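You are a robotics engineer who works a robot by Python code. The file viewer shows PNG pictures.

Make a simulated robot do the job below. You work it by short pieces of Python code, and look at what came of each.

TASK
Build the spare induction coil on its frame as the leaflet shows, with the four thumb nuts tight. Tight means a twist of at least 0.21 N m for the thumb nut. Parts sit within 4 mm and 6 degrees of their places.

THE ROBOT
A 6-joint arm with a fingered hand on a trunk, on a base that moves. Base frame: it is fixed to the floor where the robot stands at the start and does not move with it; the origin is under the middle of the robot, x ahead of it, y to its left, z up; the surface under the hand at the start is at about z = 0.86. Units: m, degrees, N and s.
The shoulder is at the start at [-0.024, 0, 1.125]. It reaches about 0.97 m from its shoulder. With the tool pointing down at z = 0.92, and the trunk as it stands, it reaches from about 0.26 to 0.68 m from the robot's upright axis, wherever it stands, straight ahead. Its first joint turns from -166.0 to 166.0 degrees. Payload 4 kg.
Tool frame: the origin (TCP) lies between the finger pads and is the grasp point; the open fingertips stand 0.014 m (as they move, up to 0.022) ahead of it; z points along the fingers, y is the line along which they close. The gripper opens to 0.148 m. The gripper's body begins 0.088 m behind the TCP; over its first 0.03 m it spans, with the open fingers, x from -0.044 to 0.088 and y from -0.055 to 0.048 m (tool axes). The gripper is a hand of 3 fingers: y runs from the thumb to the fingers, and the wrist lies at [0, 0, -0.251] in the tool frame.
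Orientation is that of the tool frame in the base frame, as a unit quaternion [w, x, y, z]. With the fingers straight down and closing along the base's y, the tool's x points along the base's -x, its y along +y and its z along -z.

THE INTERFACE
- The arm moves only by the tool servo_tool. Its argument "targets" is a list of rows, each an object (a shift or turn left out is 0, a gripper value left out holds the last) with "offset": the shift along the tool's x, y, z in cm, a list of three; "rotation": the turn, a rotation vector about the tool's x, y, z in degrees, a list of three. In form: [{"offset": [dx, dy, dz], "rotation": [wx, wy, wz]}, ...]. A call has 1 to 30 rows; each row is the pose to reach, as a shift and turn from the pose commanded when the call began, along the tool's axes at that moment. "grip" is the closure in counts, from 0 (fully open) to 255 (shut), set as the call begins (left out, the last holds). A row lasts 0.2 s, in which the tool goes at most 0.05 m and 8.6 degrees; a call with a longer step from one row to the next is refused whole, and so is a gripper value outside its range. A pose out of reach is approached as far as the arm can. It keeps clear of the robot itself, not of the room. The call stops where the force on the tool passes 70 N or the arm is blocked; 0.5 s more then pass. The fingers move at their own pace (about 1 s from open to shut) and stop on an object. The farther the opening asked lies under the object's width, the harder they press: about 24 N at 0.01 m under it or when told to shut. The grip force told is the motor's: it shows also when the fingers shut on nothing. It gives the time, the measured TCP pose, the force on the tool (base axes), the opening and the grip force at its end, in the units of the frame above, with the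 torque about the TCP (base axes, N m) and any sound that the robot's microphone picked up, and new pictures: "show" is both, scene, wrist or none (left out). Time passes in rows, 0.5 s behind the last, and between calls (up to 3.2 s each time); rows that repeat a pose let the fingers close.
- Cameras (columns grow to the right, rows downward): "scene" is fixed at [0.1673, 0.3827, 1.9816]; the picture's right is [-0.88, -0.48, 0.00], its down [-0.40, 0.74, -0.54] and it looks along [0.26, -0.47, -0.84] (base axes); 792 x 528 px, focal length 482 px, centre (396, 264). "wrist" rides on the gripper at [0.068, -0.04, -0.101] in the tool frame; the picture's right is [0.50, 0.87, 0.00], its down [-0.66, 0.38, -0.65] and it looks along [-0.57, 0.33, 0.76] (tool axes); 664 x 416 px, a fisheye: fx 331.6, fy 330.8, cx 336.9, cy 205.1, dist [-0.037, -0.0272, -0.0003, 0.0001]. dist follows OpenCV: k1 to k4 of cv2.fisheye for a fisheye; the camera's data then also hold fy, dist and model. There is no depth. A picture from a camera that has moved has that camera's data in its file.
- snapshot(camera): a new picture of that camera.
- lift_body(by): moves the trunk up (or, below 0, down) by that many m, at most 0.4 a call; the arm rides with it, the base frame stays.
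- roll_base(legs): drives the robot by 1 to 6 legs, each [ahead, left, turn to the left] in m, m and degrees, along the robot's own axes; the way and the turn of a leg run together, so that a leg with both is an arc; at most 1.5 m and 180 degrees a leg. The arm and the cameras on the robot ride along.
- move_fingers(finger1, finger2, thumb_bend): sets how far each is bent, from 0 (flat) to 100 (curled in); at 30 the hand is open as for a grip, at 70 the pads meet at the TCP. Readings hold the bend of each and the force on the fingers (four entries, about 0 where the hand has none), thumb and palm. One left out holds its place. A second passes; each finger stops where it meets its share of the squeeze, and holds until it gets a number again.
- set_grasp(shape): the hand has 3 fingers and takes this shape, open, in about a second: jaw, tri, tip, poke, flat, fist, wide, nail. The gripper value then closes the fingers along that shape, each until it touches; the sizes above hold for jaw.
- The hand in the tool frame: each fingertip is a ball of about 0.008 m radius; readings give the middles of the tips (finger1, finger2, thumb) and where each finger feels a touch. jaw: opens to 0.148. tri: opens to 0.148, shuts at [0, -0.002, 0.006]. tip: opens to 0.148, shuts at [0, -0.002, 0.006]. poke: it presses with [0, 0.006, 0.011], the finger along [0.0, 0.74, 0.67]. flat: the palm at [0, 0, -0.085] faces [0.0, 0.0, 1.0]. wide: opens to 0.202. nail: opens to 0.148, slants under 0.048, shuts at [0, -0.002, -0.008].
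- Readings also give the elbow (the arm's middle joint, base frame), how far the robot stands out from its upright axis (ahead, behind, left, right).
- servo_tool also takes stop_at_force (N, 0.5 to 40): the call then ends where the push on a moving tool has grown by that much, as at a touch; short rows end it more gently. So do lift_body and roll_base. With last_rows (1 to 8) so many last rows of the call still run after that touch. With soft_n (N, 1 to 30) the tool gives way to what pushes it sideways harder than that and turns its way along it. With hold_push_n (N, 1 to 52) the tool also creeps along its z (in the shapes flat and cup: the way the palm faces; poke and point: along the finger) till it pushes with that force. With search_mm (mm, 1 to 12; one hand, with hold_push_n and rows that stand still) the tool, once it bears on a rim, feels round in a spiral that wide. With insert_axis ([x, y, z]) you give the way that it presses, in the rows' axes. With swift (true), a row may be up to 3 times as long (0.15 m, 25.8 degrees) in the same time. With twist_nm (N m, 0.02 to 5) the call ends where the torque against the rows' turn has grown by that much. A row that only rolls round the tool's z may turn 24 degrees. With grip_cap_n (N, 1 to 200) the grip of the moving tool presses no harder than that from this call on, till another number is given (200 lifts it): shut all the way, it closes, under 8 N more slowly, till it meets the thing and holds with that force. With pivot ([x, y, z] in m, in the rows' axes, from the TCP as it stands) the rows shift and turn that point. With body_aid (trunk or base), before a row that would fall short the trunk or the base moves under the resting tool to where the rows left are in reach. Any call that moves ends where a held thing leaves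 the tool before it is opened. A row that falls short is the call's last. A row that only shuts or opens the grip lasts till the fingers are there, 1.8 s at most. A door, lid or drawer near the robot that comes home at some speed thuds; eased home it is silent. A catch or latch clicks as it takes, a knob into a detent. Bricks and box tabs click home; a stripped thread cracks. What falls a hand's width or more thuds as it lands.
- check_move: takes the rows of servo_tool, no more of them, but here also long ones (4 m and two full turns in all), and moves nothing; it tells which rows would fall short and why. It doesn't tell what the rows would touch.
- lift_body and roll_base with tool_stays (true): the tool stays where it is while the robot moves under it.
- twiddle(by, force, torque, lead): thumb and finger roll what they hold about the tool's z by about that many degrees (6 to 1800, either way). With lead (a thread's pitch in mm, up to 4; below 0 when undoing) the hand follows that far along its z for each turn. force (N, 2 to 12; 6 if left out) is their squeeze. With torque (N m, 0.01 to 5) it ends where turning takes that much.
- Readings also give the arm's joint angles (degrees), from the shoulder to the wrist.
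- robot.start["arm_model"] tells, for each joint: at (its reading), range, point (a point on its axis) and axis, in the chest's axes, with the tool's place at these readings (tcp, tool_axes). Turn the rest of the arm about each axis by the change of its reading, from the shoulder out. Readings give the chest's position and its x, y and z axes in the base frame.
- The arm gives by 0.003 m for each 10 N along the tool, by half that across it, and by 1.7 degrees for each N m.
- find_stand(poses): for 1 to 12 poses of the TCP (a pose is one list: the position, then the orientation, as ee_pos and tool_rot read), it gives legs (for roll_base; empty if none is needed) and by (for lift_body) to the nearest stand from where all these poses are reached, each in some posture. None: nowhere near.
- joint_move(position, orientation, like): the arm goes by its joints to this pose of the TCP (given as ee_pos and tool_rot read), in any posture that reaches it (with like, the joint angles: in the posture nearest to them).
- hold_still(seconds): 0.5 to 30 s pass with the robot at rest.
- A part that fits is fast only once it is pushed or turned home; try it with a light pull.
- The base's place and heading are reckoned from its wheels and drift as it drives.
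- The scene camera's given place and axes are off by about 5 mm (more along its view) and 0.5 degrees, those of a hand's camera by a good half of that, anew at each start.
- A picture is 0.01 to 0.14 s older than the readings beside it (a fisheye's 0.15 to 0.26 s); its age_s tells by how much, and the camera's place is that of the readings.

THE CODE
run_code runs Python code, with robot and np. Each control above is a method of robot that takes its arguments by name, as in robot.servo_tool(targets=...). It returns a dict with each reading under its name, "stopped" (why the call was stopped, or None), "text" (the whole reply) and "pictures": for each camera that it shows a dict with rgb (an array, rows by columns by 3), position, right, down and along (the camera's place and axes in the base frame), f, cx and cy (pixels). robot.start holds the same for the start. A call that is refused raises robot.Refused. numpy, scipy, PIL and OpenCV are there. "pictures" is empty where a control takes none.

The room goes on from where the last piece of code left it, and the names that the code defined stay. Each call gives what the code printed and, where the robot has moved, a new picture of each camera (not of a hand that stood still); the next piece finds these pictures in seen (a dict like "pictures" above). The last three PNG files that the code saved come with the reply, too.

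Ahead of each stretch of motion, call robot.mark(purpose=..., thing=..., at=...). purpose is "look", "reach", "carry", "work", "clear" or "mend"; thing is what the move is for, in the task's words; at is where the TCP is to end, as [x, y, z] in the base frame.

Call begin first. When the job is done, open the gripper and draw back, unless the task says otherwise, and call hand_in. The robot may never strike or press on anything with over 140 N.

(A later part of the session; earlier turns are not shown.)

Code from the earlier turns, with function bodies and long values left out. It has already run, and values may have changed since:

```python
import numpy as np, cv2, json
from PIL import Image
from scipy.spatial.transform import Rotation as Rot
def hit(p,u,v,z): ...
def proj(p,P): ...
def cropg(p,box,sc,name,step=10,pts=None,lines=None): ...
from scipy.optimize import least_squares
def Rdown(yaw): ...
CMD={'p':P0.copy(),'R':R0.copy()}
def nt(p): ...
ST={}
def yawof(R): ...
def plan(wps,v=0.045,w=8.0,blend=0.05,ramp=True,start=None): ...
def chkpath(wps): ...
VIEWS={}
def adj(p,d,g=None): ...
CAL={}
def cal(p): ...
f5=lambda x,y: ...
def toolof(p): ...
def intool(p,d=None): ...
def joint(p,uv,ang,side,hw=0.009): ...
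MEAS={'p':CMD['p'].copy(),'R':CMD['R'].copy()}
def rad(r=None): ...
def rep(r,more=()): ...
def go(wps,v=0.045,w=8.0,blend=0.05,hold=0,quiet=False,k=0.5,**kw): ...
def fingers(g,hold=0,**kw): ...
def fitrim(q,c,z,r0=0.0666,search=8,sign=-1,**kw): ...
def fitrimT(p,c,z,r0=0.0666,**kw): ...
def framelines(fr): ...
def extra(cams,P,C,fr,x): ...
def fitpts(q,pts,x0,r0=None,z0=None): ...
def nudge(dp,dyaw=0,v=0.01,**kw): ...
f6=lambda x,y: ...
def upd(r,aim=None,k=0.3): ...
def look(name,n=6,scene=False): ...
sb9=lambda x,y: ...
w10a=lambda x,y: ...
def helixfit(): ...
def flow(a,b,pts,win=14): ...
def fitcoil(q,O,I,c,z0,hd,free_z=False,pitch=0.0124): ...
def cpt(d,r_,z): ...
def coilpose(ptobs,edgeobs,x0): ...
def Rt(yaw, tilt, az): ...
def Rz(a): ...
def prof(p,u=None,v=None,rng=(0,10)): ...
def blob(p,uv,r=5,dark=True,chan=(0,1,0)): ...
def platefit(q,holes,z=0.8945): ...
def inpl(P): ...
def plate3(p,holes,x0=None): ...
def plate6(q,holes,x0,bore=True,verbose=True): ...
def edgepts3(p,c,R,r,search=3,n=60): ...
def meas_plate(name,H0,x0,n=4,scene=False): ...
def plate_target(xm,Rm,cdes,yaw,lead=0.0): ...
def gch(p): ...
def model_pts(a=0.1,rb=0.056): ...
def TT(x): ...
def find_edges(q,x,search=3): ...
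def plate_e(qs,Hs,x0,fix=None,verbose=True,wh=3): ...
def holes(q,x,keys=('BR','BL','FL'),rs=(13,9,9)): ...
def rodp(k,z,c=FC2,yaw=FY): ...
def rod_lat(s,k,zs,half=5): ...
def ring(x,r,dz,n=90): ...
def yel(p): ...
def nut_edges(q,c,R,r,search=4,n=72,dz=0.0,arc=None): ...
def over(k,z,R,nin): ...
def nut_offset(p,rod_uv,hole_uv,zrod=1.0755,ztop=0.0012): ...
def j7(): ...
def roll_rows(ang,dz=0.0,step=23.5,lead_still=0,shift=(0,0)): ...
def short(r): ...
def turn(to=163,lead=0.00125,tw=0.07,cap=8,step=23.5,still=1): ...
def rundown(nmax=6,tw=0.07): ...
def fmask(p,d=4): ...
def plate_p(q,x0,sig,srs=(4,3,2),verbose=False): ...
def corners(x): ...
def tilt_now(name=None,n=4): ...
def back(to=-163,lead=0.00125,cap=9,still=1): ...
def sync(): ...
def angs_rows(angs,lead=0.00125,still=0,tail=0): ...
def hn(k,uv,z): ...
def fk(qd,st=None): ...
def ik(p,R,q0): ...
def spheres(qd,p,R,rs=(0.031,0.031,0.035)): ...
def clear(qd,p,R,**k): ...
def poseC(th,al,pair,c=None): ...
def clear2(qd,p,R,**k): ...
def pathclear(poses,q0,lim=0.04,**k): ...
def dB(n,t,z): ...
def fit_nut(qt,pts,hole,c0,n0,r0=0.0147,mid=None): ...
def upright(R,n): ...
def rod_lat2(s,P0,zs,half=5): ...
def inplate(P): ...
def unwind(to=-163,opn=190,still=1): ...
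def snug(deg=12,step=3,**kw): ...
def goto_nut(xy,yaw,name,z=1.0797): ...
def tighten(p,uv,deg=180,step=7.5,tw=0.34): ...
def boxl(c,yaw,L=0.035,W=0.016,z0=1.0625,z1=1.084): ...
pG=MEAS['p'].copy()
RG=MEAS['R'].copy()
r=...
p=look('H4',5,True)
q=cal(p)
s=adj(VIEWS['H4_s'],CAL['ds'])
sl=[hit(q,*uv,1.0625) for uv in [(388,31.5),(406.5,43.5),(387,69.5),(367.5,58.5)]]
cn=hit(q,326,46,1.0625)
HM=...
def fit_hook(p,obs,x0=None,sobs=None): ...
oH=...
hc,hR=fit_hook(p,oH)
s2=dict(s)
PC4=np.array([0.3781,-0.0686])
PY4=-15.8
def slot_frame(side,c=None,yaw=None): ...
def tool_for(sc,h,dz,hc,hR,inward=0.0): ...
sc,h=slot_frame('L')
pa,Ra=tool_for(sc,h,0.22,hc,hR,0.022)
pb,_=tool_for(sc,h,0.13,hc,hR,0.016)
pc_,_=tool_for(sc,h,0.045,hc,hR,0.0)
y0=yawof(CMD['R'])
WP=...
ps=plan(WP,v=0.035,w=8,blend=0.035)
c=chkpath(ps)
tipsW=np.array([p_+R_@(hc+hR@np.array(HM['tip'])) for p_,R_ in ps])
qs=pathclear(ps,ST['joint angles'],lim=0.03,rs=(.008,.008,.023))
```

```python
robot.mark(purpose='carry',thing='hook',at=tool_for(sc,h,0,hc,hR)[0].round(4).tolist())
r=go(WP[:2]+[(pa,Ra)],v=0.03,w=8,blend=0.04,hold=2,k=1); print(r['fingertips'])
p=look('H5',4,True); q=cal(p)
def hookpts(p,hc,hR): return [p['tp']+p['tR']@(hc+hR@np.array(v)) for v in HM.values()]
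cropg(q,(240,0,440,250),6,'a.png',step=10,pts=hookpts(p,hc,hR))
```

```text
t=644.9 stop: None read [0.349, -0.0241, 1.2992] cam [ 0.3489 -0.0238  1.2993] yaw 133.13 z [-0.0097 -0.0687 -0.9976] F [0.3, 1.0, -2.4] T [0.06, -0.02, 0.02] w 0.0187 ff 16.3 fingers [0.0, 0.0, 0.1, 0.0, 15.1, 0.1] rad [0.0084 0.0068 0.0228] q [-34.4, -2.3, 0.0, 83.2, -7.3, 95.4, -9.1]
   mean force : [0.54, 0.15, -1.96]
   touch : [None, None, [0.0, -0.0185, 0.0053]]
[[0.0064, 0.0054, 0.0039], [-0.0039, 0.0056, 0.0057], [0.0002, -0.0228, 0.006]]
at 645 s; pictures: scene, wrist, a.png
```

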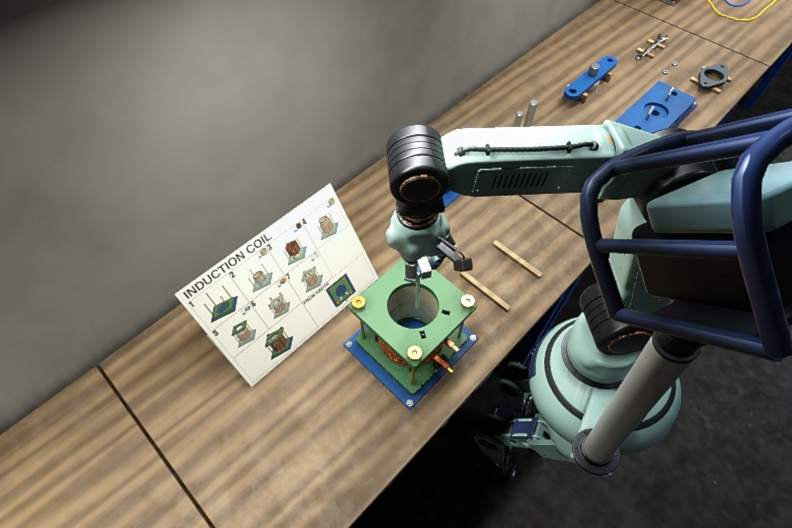

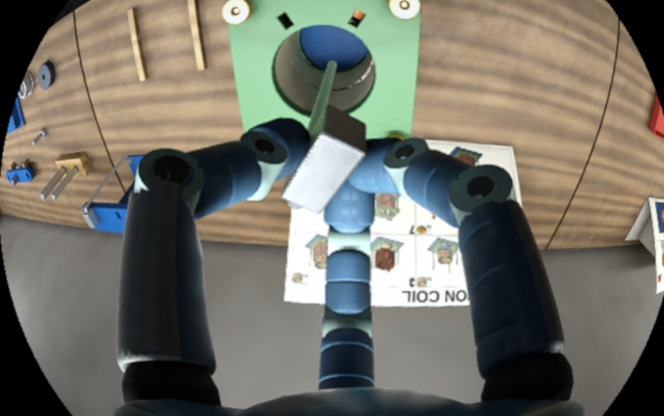

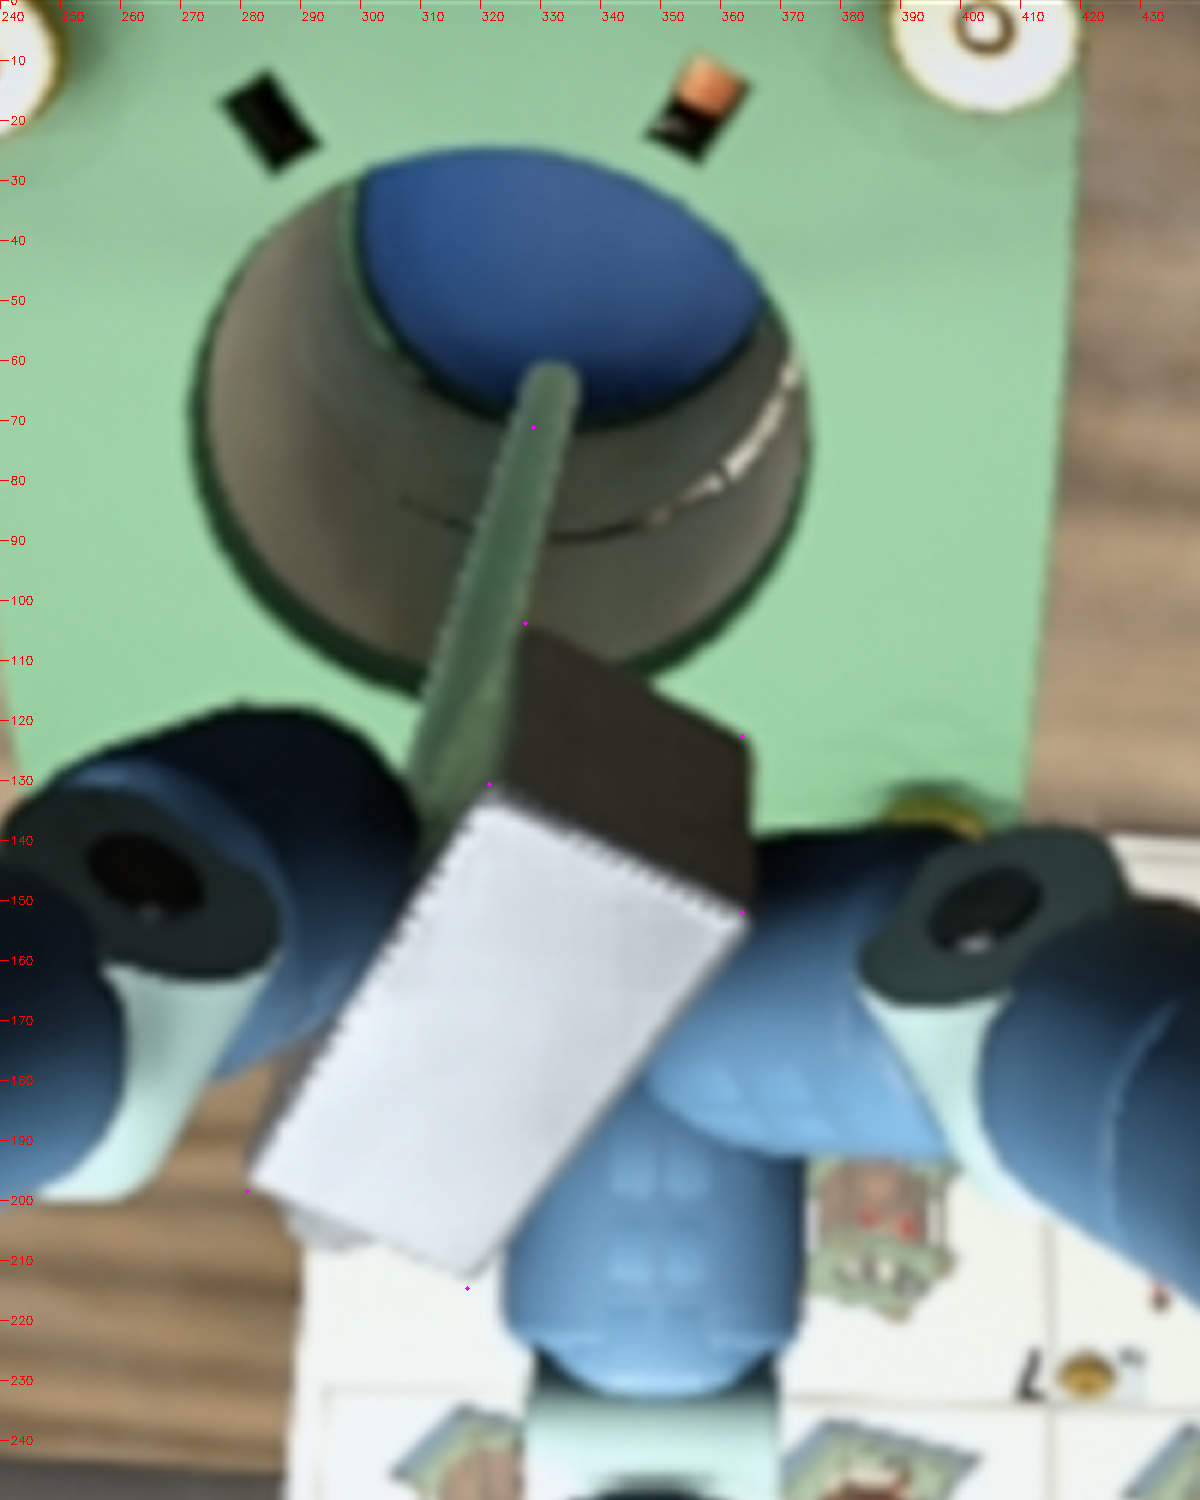

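```python
hc,hR=fit_hook(p,dict(tBL=(320.5,131.5),tBR=(364.5,153.5),tFR=(318.5,213.5),tFL=(281,197),bBL=(327.3,103.7),bBR=(365.3,123),tip=(332,63)))
SLc=np.mean([hit(q,*uv,1.0621) for uv in [(356.5,8),(365.5,14.5),(356.5,27.5),(347,22.5)]],0); SRc=np.mean([hit(q,*uv,1.0621) for uv in [(284.5,11.3),(294,24),(285.5,29.5),(276,17)]],0); print(np.round(SLc,4),np.round(SRc,4),np.round(slot_frame('R')[0],4))
hRl=hR@Rot.from_euler('y',-1.0,degrees=True).as_matrix()
pb,Ra=tool_for(sc,h,0.13,hc,hRl,0.014); pc_,_=tool_for(sc,h,0.042,hc,hRl,0.0)
r=go([(pb,Ra),(pc_,Ra)],v=0.025,blend=0.03,hold=2,k=1,grip=255,grip_cap_n=200); print(r['fingertips'])
p=look('H6',3,True); q=cal(p)
def slotl(sc,h,L=0.0195,W=0.0127): return [[sc+Rz(h)@np.array([a*L/2,b*W/2,0]) for a,b in((1,1),(1,-1),(-1,-1),(-1,1),(1,1))]]
cropg(q,(260,30,420,230),7,'a.png',step=10,pts=hookpts(p,hc,hR),lines=slotl(sc,h))
```

```text
[ 0.0018 -0.0094  0.0156  1.3302 -5.0982 -2.4053] [ 0.8  0.7 -0.9 -0.  -0.6  0.1  0.3  0.7  0.9 -0.7 -0.7 -1.   0.1  0.2]
[ 0.3254 -0.0166  1.0621] [ 0.3063 -0.0862  1.0621] [ 0.3083 -0.0863  1.0621]
t=647.2 stop: None read [0.3343, -0.0097, 1.119] cam [ 0.3346 -0.0103  1.1187] yaw 132.92 z [ 0.0368 -0.0991 -0.9944] F [-0.3, 0.4, -1.2] T [-0.01, -0.02, 0.01] w 0.0187 ff 24.5 fingers [0.0, 0.0, 0.1, 0.0, 22.0, 0.1] rad [0.0084 0.0067 0.0225] q [-37.3, -0.8, 0.0, 112.2, -11.5, 64.7, -0.5]
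   mean force : [-0.08, 0.12, -1.98]
   touch : [None, None, [-0.0002, -0.0179, 0.0056]]
[[0.0064, 0.0054, 0.0039], [-0.0045, 0.0049, 0.0041], [-0.0003, -0.0225, 0.005]]
at 647 s; pictures: scene, wrist, a.png
```

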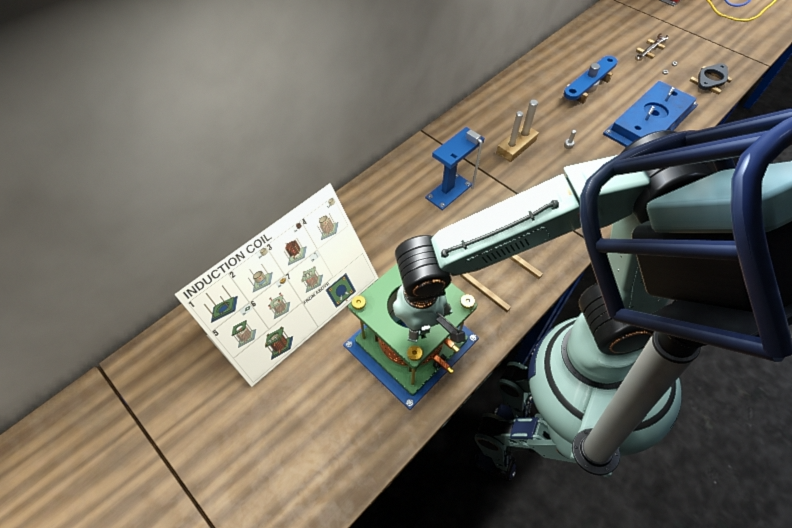

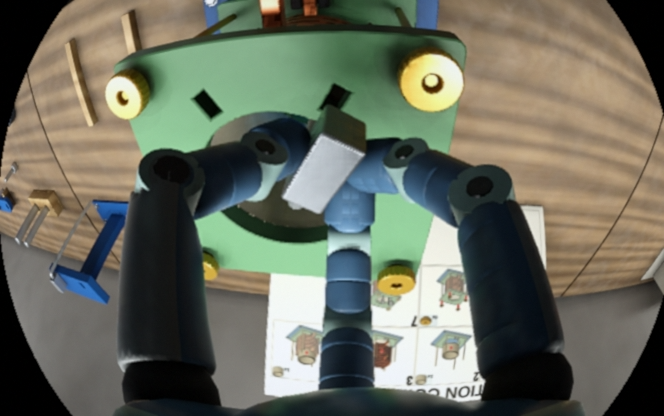

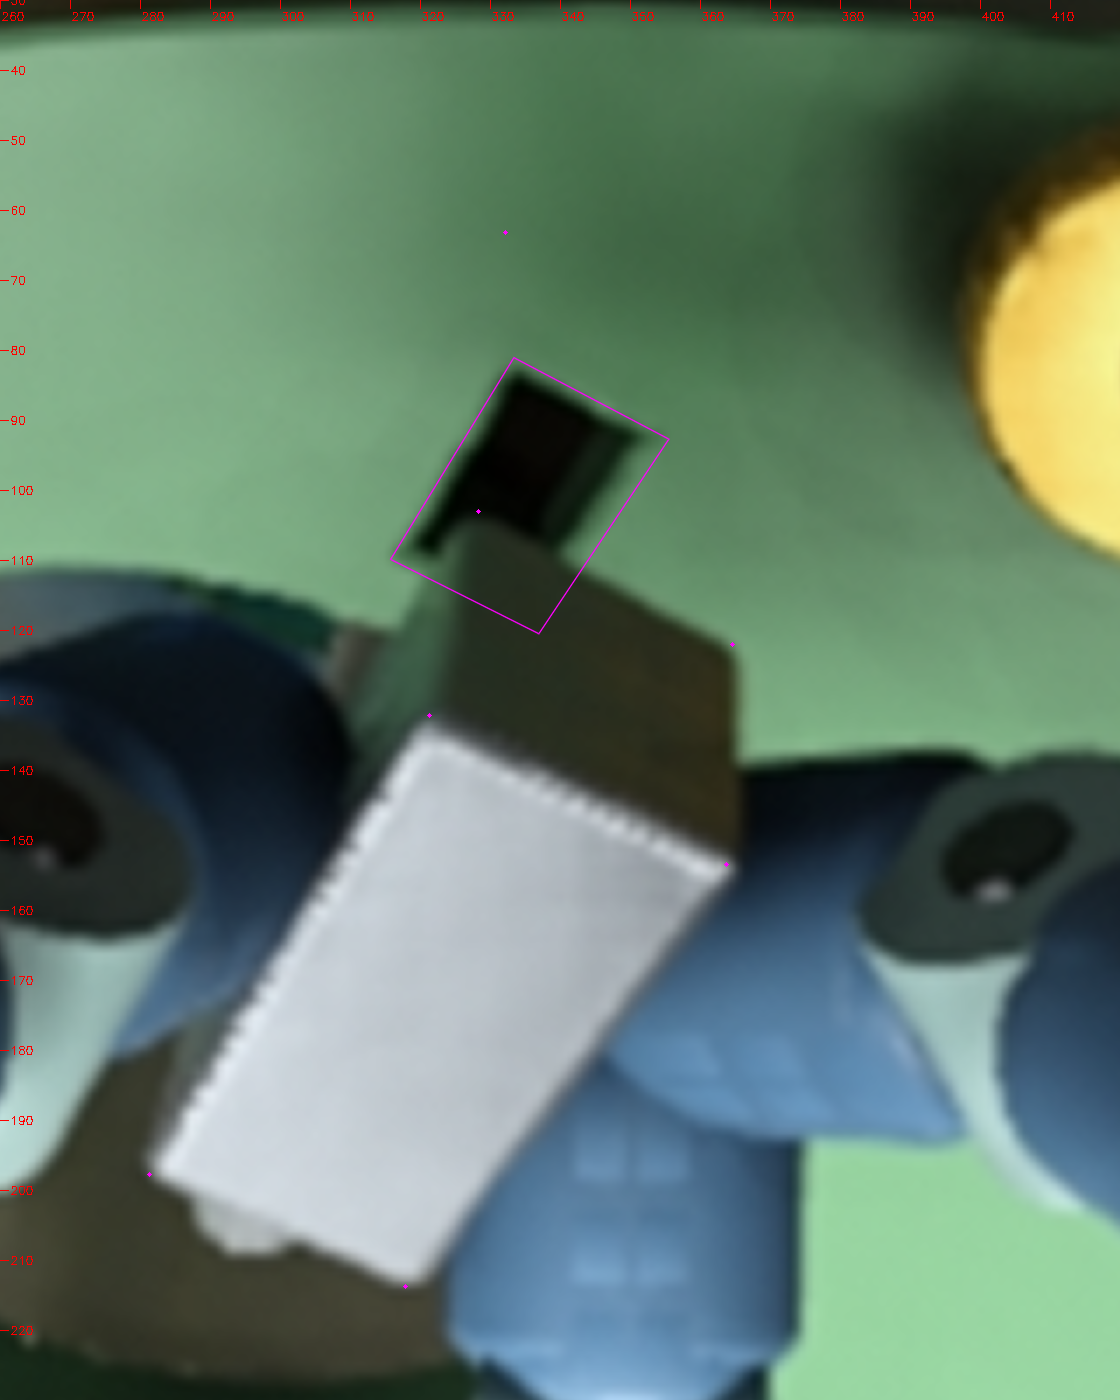

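```python
p=look('H7',6,scene=True)
print(MEAS['p'],yawof(MEAS['R']))
cropg(p,(260,50,400,230),6,'a.png',pts=hookpts(p,hc,hR))
sc,h=slot_frame('L'); print(sc,h)
Image.fromarray(p['rgb']).resize((1328,832),Image.BICUBIC).save('b.png')
```

```text
[ 0.33455216 -0.01025532  1.11865978] 132.91894363879578
[ 0.32790411 -0.01698244  1.0621    ] 134.2
at 647 s; pictures: a.png, b.png
```

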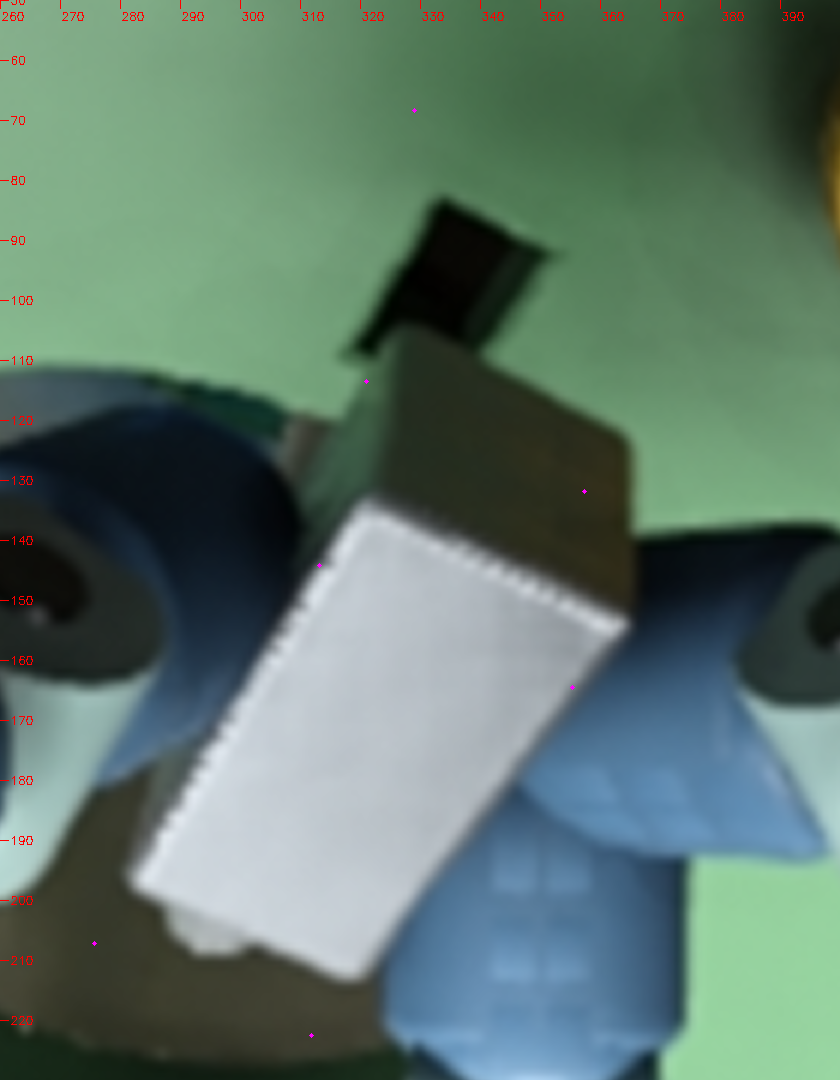

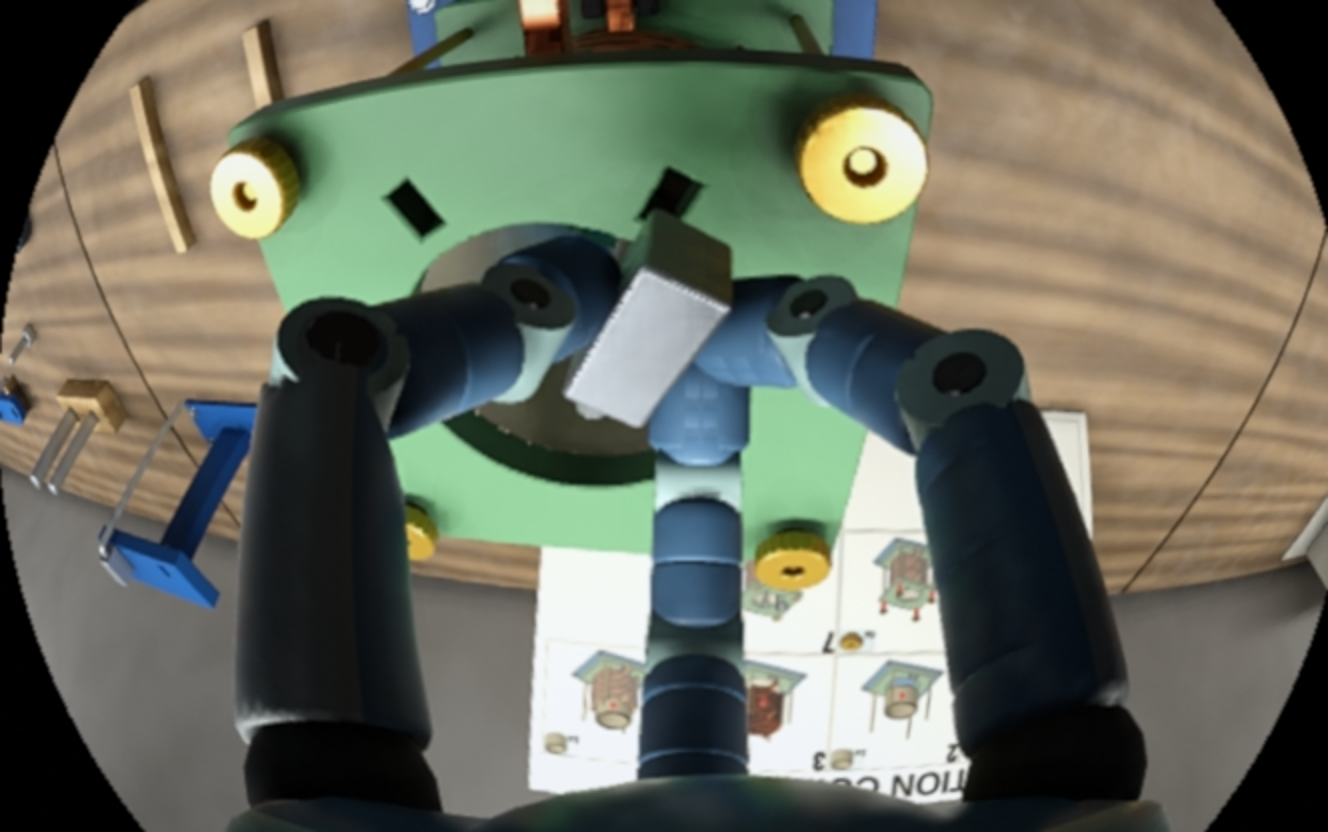

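```python
q=adj(p,CAL['ds']); q1=cal(p)
print(CAL['d'],CAL['ds'])
obs={'tBL':(321,132.7),'tBR':(365,154),'tFR':(319,213.5),'tFL':(281.3,197.2),'bBL':(327.5,104),'bBR':(365.3,123)}
hc2,hR2=fit_hook(p,obs)
for qq in (q,q1):
    S=[hit(qq,u,v,1.0621) for u,v in [(333.6,82.7),(353,92),(316.8,109)]]
    print(np.round(S,4))
    S=np.array(S); e1=S[1]-S[0]; e2=S[2]-S[0]
    print(np.linalg.norm(e1),np.linalg.norm(e2),np.degrees(np.arctan2(*(-e2)[[1,0]])),np.degrees(np.arctan2(e1[1],e1[0])), S[0]+e1/2+e2/2)
cropg(q1,(260,50,400,230),6,'a.png',pts=hookpts(p,hc,hR),lines=slotl(sc,h))
cropg(q1,(160,60,380,140),6,'b.png',lines=slotl(sc,h)+slotl(*slot_frame('R')))
```

```text
[-0.00288546  0.00318044  0.00198739 -0.00340253  0.00220882 -0.00425388] [ 0.00268226 -0.00363032  0.00269601  0.00272121 -0.00844427 -0.00210788]
[ 0.0016 -0.0091  0.0158  1.4373 -5.2211 -2.4074] [ 0.6  0.1 -1.1 -0.1 -0.6  0.3  0.6  0.7  1.  -0.5 -0.5 -0.6]
[[ 0.3112 -0.0083  1.0621]
 [ 0.3185 -0.0007  1.0621]
 [ 0.3229 -0.0209  1.0621]]
0.010458035007960534 0.01727135882915742 132.6735110446871 46.15124946842547 [ 0.32068469 -0.01082861  1.0621    ]
[[ 0.3175 -0.0146  1.0621]
 [ 0.325  -0.0067  1.0621]
 [ 0.3298 -0.0277  1.0621]]
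0.010897917039591521 0.01798913490230323 133.2295939034302 46.50243025552218 [ 0.32740211 -0.01718154  1.0621    ]
at 647 s; pictures: a.png, b.png
```

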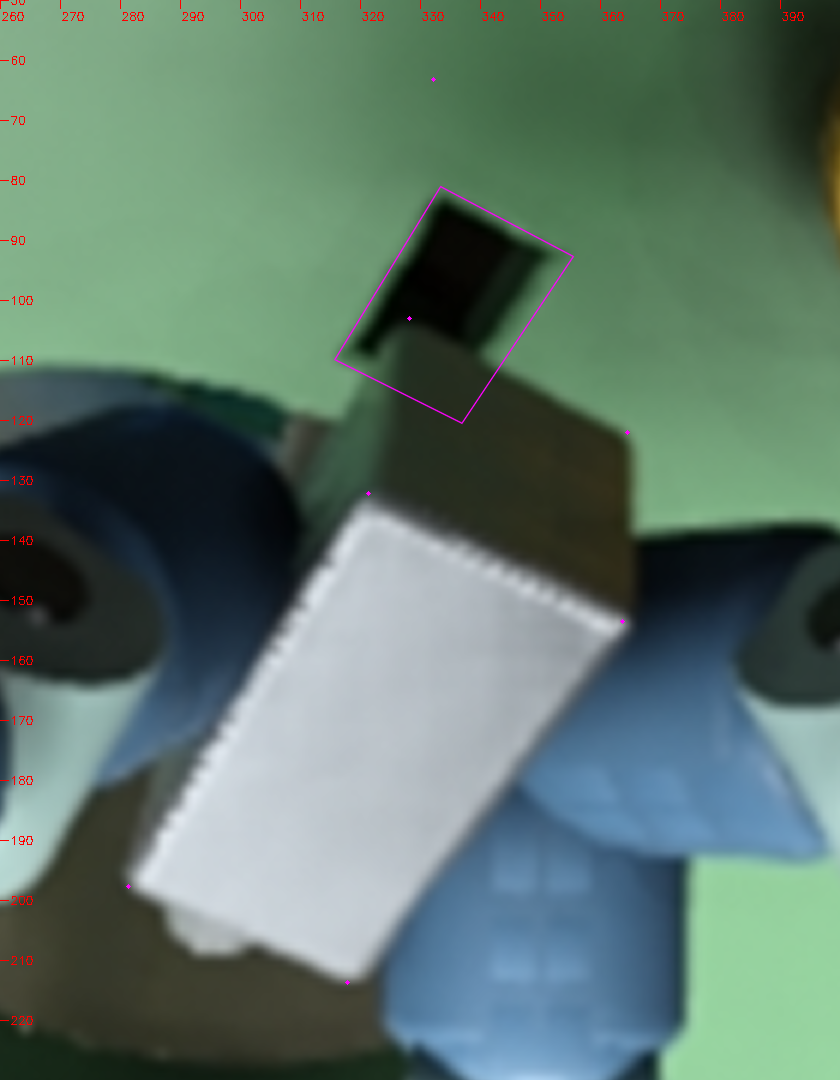

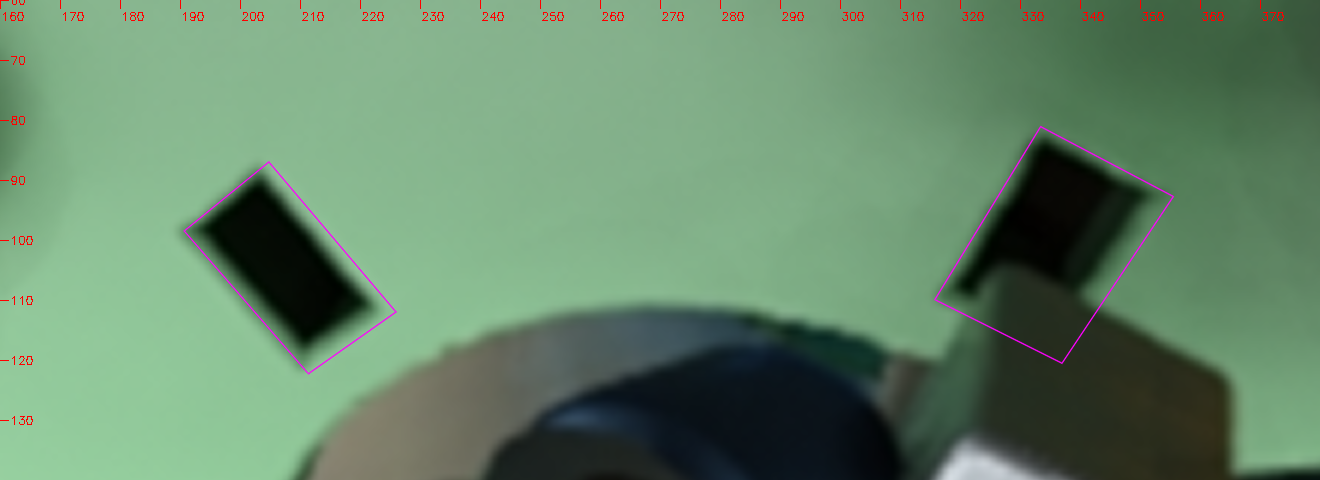

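```python
hc,hR=hc2,hR2
sc=np.array([0.3276,-0.0171,1.0621]); h=134.2
pa,Ra=tool_for(sc,h,0.016,hc,hR); pb,Rb=tool_for(sc,h,-0.001,hc,hR)
print(pa,pb,yawof(Rb),Rb[:,2])
robot.mark(purpose='carry',thing='hook',at=[float(x) for x in pb])
r=go([(pa,Ra),(pb,Rb)],v=0.004,w=2,blend=0.003,hold=2,stop_at_force=4)
print(r['text'])
p=look('H8',4); q1=cal(p)
cropg(q1,(260,50,400,230),6,'a.png',pts=hookpts(p,hc,hR),lines=slotl(sc,h))
```

```text
[ 0.3339521  -0.00961393  1.09360452] [ 0.3339521  -0.00961393  1.07660452] 132.76266622367655 [ 0.03089269 -0.09527021 -0.99497197]
t=649.5 stop: stopped in row 9: the force on the tool changed by as much as was asked; the commanded pose now lies on the row's line, as far along as the tool got read [0.335, -0.0101, 1.0939] cam [ 0.3347 -0.0099  1.094 ] yaw 132.51 z [ 0.0395 -0.1021 -0.994 ] F [-0.5, 0.6, -1.8] T [0.04, -0.01, -0.01] w 0.0187 ff 24.2 fingers [0.0, 0.0, 0.0, 0.0, 21.4, 0.0] rad [0.0075 0.0062 0.0202] q [-37.1, 0.9, 0.0, 114.6, -12.2, 60.7, 0.8]
   touch : [None, None, [0.0003, -0.0175, 0.0036]]
   stopped in row 9 : the force on the tool changed by as much as was asked; the commanded pose now lies on the row's line, as far along as the tool got
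time: 649.5
ee_pos: [0.335, -0.0101, 1.0939]
tool_rot: [0.039, 0.403, 0.914, -0.039]
ft_force: [-0.5, 0.6, -1.8]
torque: [0.04, -0.01, -0.01]
width: 0.0187
finger_force: 24.2
shape: tip
bend: [71.0, 72.0, 62.0]
finger forces: [0.0, 0.0, 0.0, 0.0, 21.4, 0.0]
fingertips: [[0.0052, 0.0054, 0.003], [-0.0031, 0.0054, 0.0033], [-0.0006, -0.0202, 0.0038]]
touch: [-, -, [0.0003, -0.0175, 0.0036]]
joint angles: [-37.1, 0.9, 0.0, 114.6, -12.2, 60.7, 0.8]
elbow: [0.0823, -0.1822, 1.4906]
joints allow a turn about the tool's z of: [170.0, -170.0]
trunk travel left (down, up): [-0.275, 0.042]
robot x, y, heading: [0.0232, -0.2085, 0.3]
stands out: [0.364, 0.278, 0.357, 0.26]
chest position: [-0.0344, -0.2118, 1.1291]
chest axes: [[0.9912, 0.0021, -0.1322], [-0.0021, 1.0, -0.0001], [0.1322, 0.0004, 0.9912]]
stopped in row 9: the force on the tool changed by as much as was asked; the commanded pose now lies on the row's line, as far along as the tool got
at 650 s; pictures: scene, wrist, a.png
```

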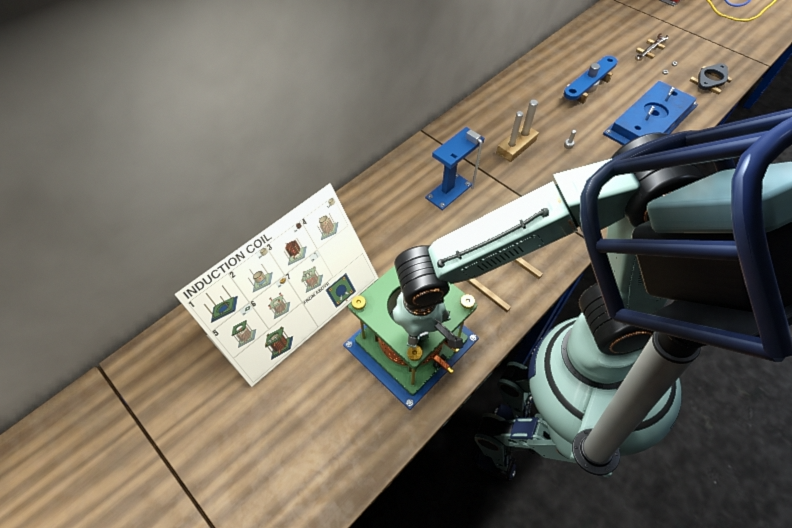

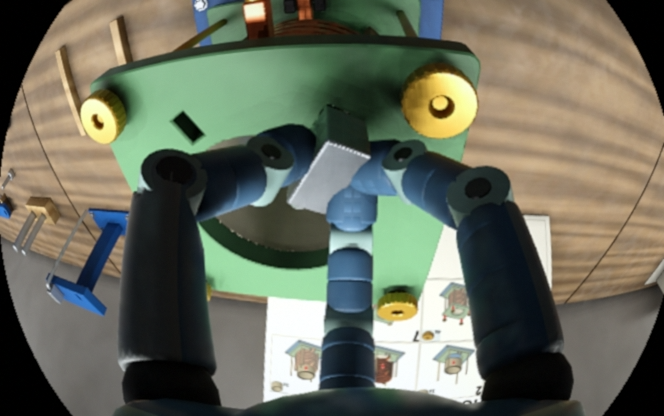

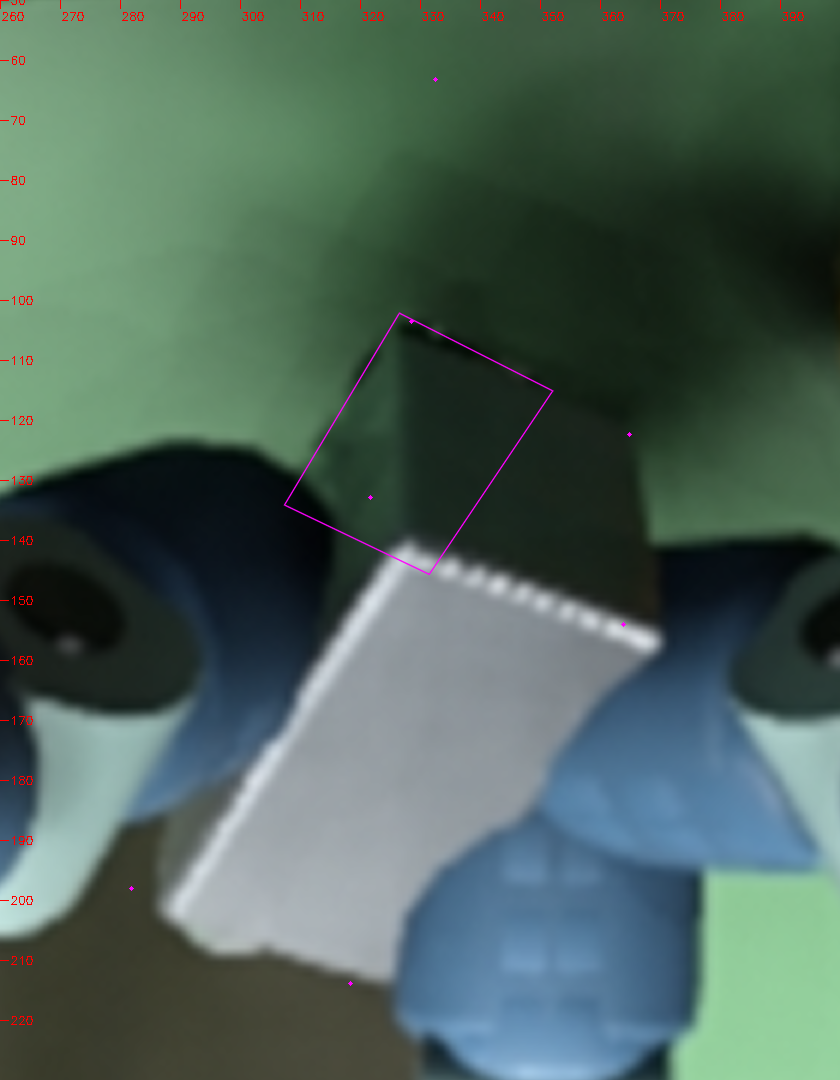

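```python
p=look('H8',8,scene=True); q1=cal(p)
im=cropg(q1,(260,80,400,230),7,None)
im=(np.clip((im/255.)**0.55,0,1)*255).astype(np.uint8); Image.fromarray(im).save('a.png')
print(VIEWS['H7']['tips'],p['tips'])
print(list(VIEWS.keys()))
s=VIEWS['H8_s']
cropg(s,(170,170,400,400),4,'b.png',step=20)
```

```text
[[ 0.0064  0.0054  0.0039]
 [-0.0045  0.0049  0.0041]
 [-0.0003 -0.0225  0.005 ]] [[ 0.0052  0.0054  0.003 ]
 [-0.0031  0.0054  0.0033]
 [-0.0006 -0.0202  0.0038]]
['w0', 'w1', 'w1_s', 'w2', 'w2_s', 's', 'w3', 'w3_s', 'w4', 'w5', 'w5_s', 'w6', 'w7', 'w7_s', 'w8', 'w9', 'w10', 'w10_s', 'w11', 'w11_s', 'w12', 'w12_s', 'w13', 'w13_s', 'w14', 'w15', 'w15_s', 'w16', 'w17', 'w18', 'w18_s', 'w19', 'w20', 'w21', 'w21_s', 'w22', 'w23', 'w23_s', 'w24', 'w24_s', 'w25', 'w25_s', 'w26', 'w27', 'w28', 'w28_s', 'w29', 'w29_s', 'w30', 'w30_s', 'w31', 'w31_s', 'w32', 'w32_s', 'w33', 'w33_s', 'w34', 'w34_s', 'w35', 'w36', 'w37', 'w37_s', 'w38', 'w38_s', 'w39', 'w39_s', 'w40', 'w40_s', 'w41', 'w42', 'w42_s', 'w43', 'w44', 'w45', 'w46', 'w47', 'w49', 'w48', 'w48_s', 'W49', 'W49_s', 'W50', 'W51', 'W52', 'W52_s', 'W53', 'W53_s', 'W54', 'W54_s', 'W55', 'W56', 'W56_s', 'W57', 'W57_s', 'W58', 'W59', 'W60', 'W61', 'W61_s', 'W62', 'W62_s', 'W63', 'W63_s', 'W64', 'W64_s', 'N1', 'N1b', 'N2', 'N3', 'N3_s', 'N4', 'N5', 'N5_s', 'N6', 'N6_s', 'N7', 'N8', 'N8_s', 'N9_s', 'N9', 'N10_s', 'N10', 'N11', 'N11_s', 'N12', 'N12_s', 'N13', 'N14', 'N14_s', 'N15', 'N15_s', 'N16', 'N16_s', 'N17', 'N17_s', 'N18', 'N19', 'N20', 'N21', 'N21_s', 'N22', 'N22_s', 'N23', 'N23_s', 'N24', 'N24_s', 'N25', 'N25_s', 'N26', 'N26_s', 'N27', 'N27_s', 'N28', 'N28_s', 'N29', 'N30', 'N30_s', 'N31', 'N32', 'N32_s', 'N33', 'N34', 'N35', 'N36', 'H1', 'H1_s', 'H2', 'H3', 'H4', 'H4_s', 'H5', 'H5_s', 'H6', 'H6_s', 'H7', 'H7_s', 'H8',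 'H8_s']
at 650 s; pictures: a.png, b.png
```

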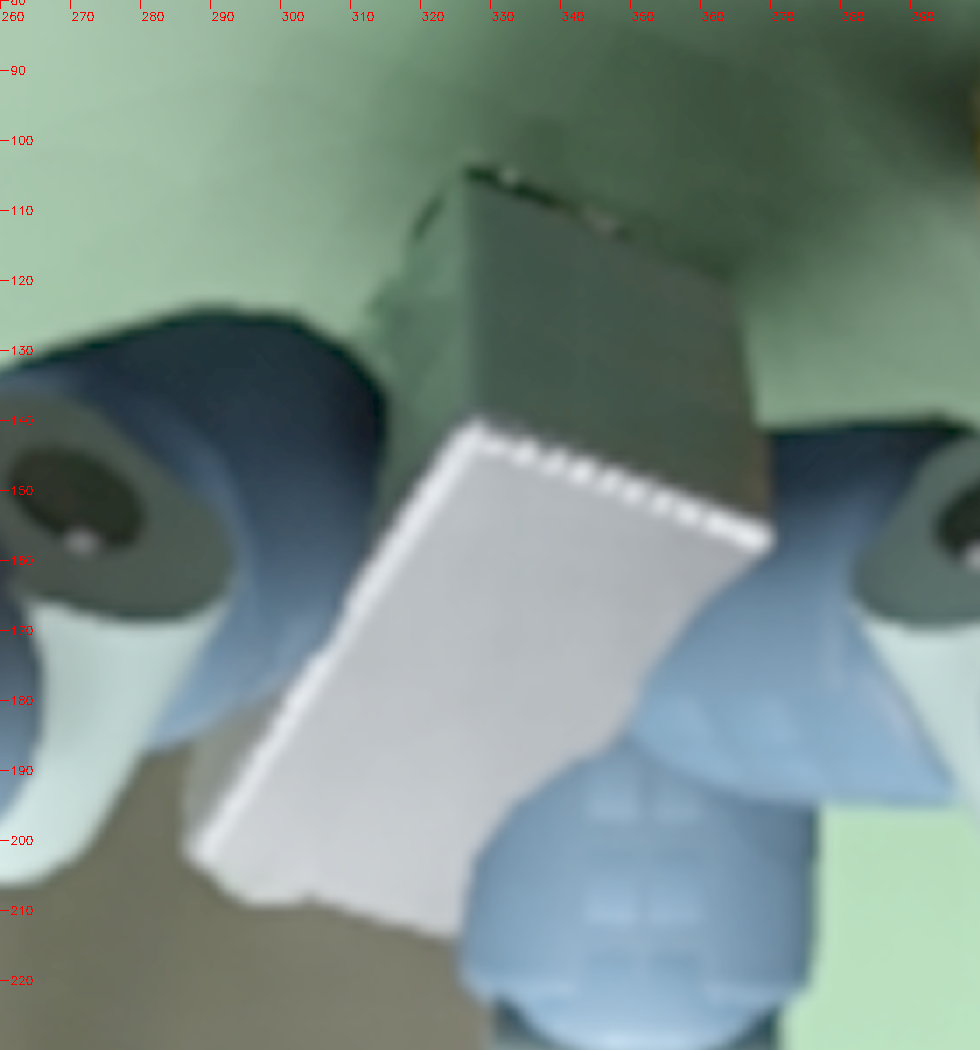

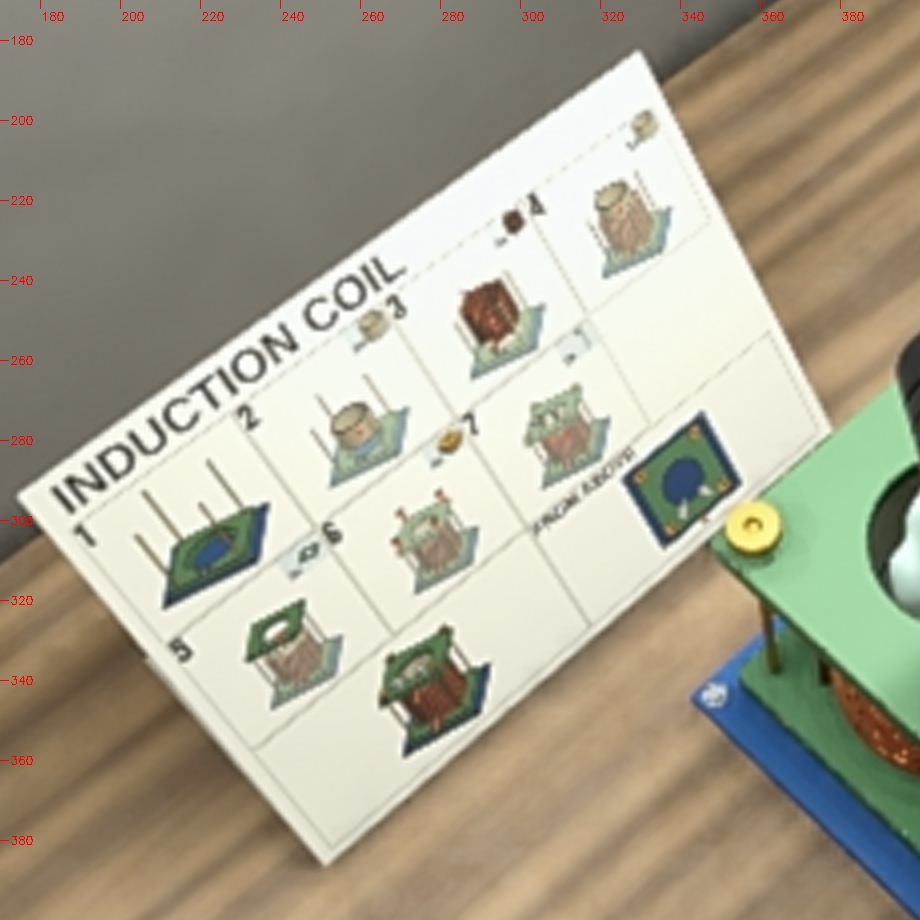

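```python
obs={'tBL':(327.5,140),'tBR':(370.7,157.3),'tFL':(286.5,202),'tFR':(326,214),'bBL':(326.3,105),'bBR':(365,121)}
hc3,hR3=fit_hook(p,obs)
Rw=p['tR']@hR3; print(np.round(Rw,3), p['tp']+p['tR']@hc3)
print(dict(zip(HM.keys(),np.round(hookpts(p,hc3,hR3),4))))
Rw=VIEWS['H7']['tR']@hR; print(np.round(Rw,3))
ims=[]
for n in ['H4_s','H5_s','H1_s']:
    v=VIEWS[n]; w=VIEWS[n[:-2]]
    qq=adj(v,CAL['ds']); c=proj(qq,w['tp']+np.array([0,0,-0.08]))
    c=np.array(c).ravel()
    ims.append(cropg(qq,(int(c[0])-45,int(c[1])-55,int(c[0])+45,int(c[1])+55),6,None,step=20))
Image.fromarray(np.hstack(ims)).save('a.png')
Image.fromarray(np.vstack([np.hstack([VIEWS[n]['rgb'] for n in ['H1','H3']]),np.hstack([VIEWS[n]['rgb'] for n in ['H4','H5']])])).save('b.png')
```

```text
[ 0.0024 -0.0097  0.0148  2.9426 -7.0367  5.6919] [-0.   0.3 -0.7 -0.3  1.2  0.9 -1.3  0.2  1.2 -0.4 -0.4 -0.6]
[[-0.7   -0.705  0.116]
 [ 0.714 -0.696  0.077]
 [ 0.027  0.137  0.99 ]] [ 0.32648189 -0.01611979  1.07945554]
{'tBL': array([ 0.3113, -0.0077,  1.1023]), 'tBR': array([0.3225, 0.0034, 1.1001]), 'tFR': array([ 0.3467, -0.0212,  1.0992]), 'tFL': array([ 0.3354, -0.0323,  1.1014]), 'bBL': array([ 0.3088, -0.0094,  1.081 ]), 'bBR': array([0.32  , 0.0018, 1.0788]), 'tip': array([ 0.3267, -0.0496,  0.9104])}
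[[-0.699 -0.715 -0.006]
 [ 0.715 -0.699  0.004]
 [-0.007 -0.001  1.   ]]
at 650 s; pictures: a.png, b.png
```

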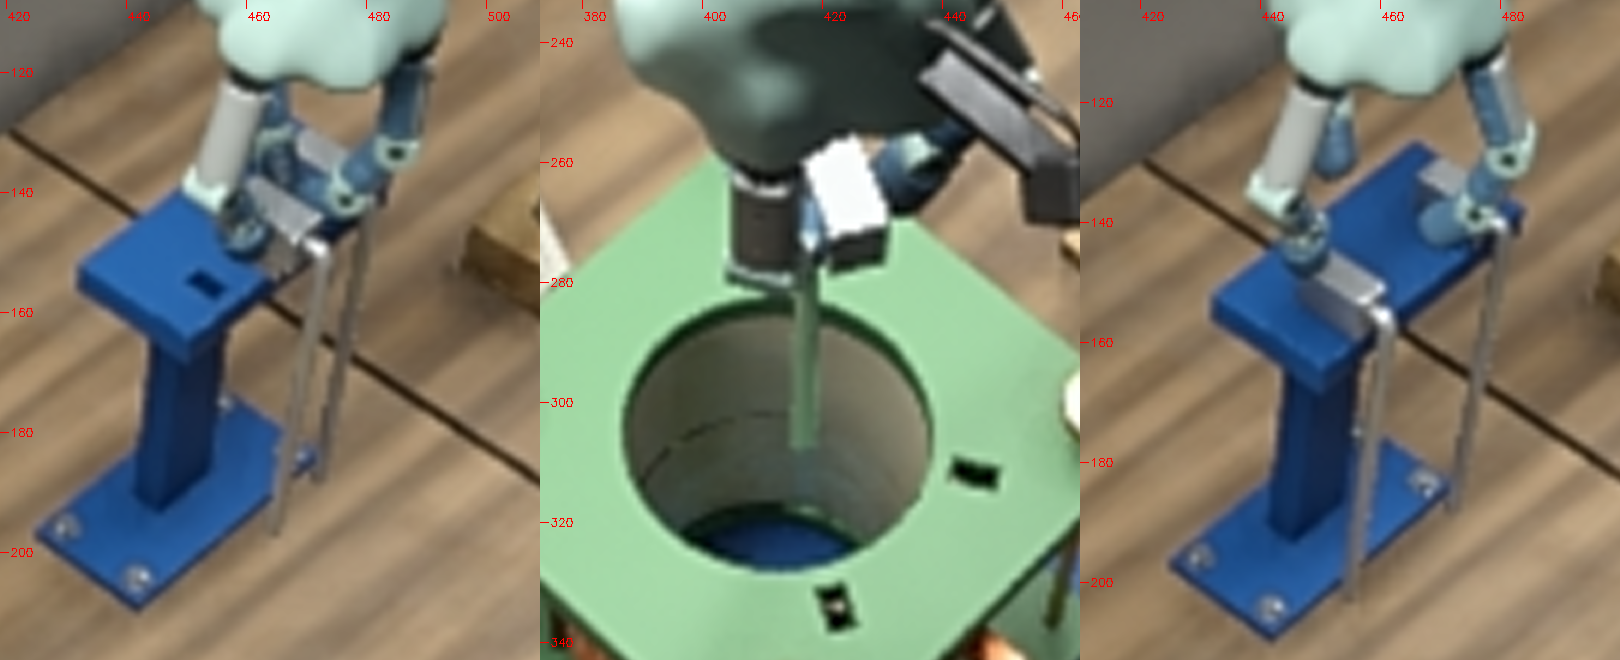

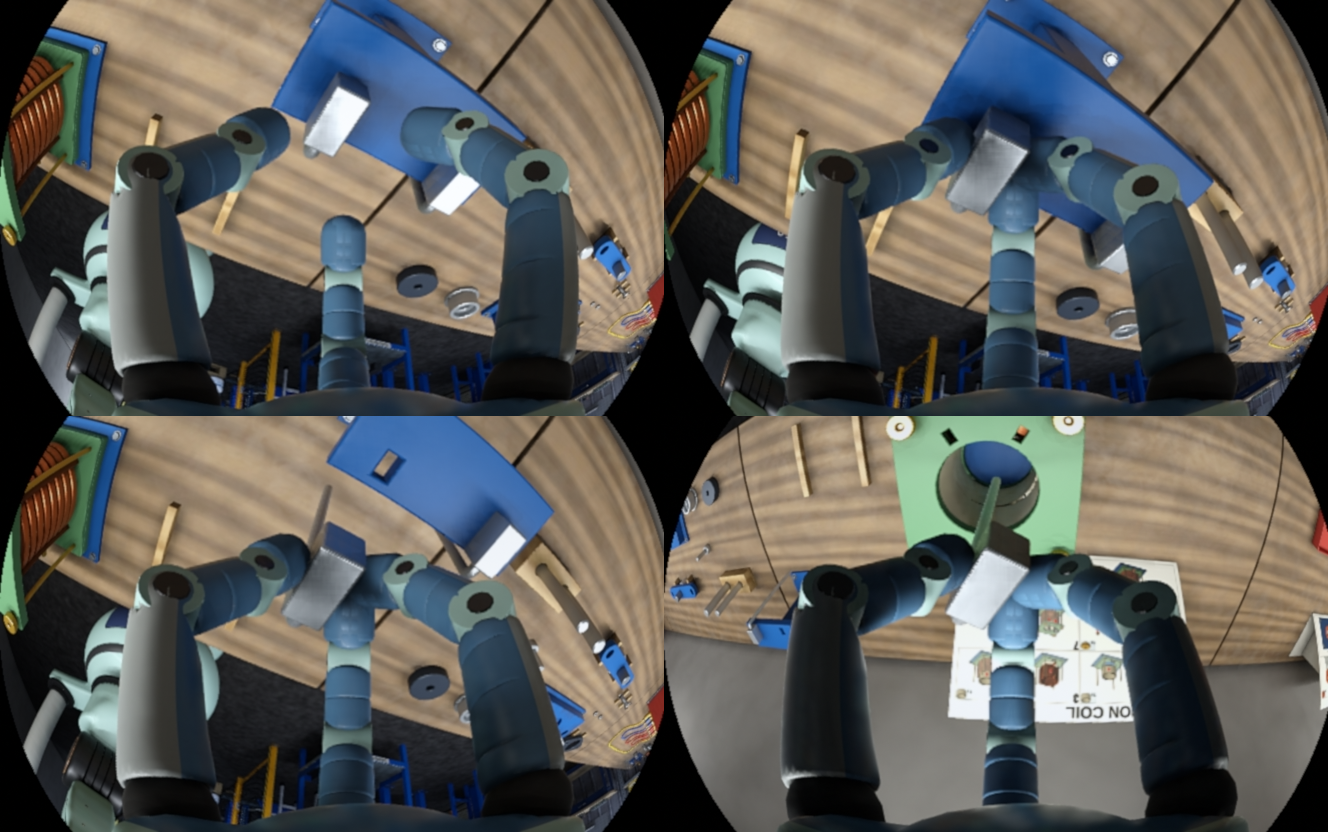

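```python
v=cal(VIEWS['H5'])
def circ(c,r,z,n=48): return [np.array([c[0]+r*np.cos(a),c[1]+r*np.sin(a),z]) for a in np.linspace(0,2*np.pi,n)]
im=cropg(v,(255,10,395,130),7,None)
im=(np.clip((im/255.)**0.6,0,1)*255).astype(np.uint8); Image.fromarray(im).save('a.png')
s0=robot.start['pictures']['scene']
cropg(s0,(330,240,490,410),6,'b.png',step=20)
qq=adj(VIEWS['H4_s'],CAL['ds'])
cropg(qq,(445,125,485,165),22,'c.png',step=5)
print(VIEWS['H4']['tp'],VIEWS['H5']['tp'])
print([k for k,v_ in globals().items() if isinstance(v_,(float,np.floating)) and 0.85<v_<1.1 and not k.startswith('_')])
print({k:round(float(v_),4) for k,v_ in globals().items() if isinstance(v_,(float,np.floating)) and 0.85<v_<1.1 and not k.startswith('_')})
```

```text
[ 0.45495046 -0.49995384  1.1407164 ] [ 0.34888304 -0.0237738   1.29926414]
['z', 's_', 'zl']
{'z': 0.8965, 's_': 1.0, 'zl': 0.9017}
at 650 s; pictures: a.png, b.png, c.png
```

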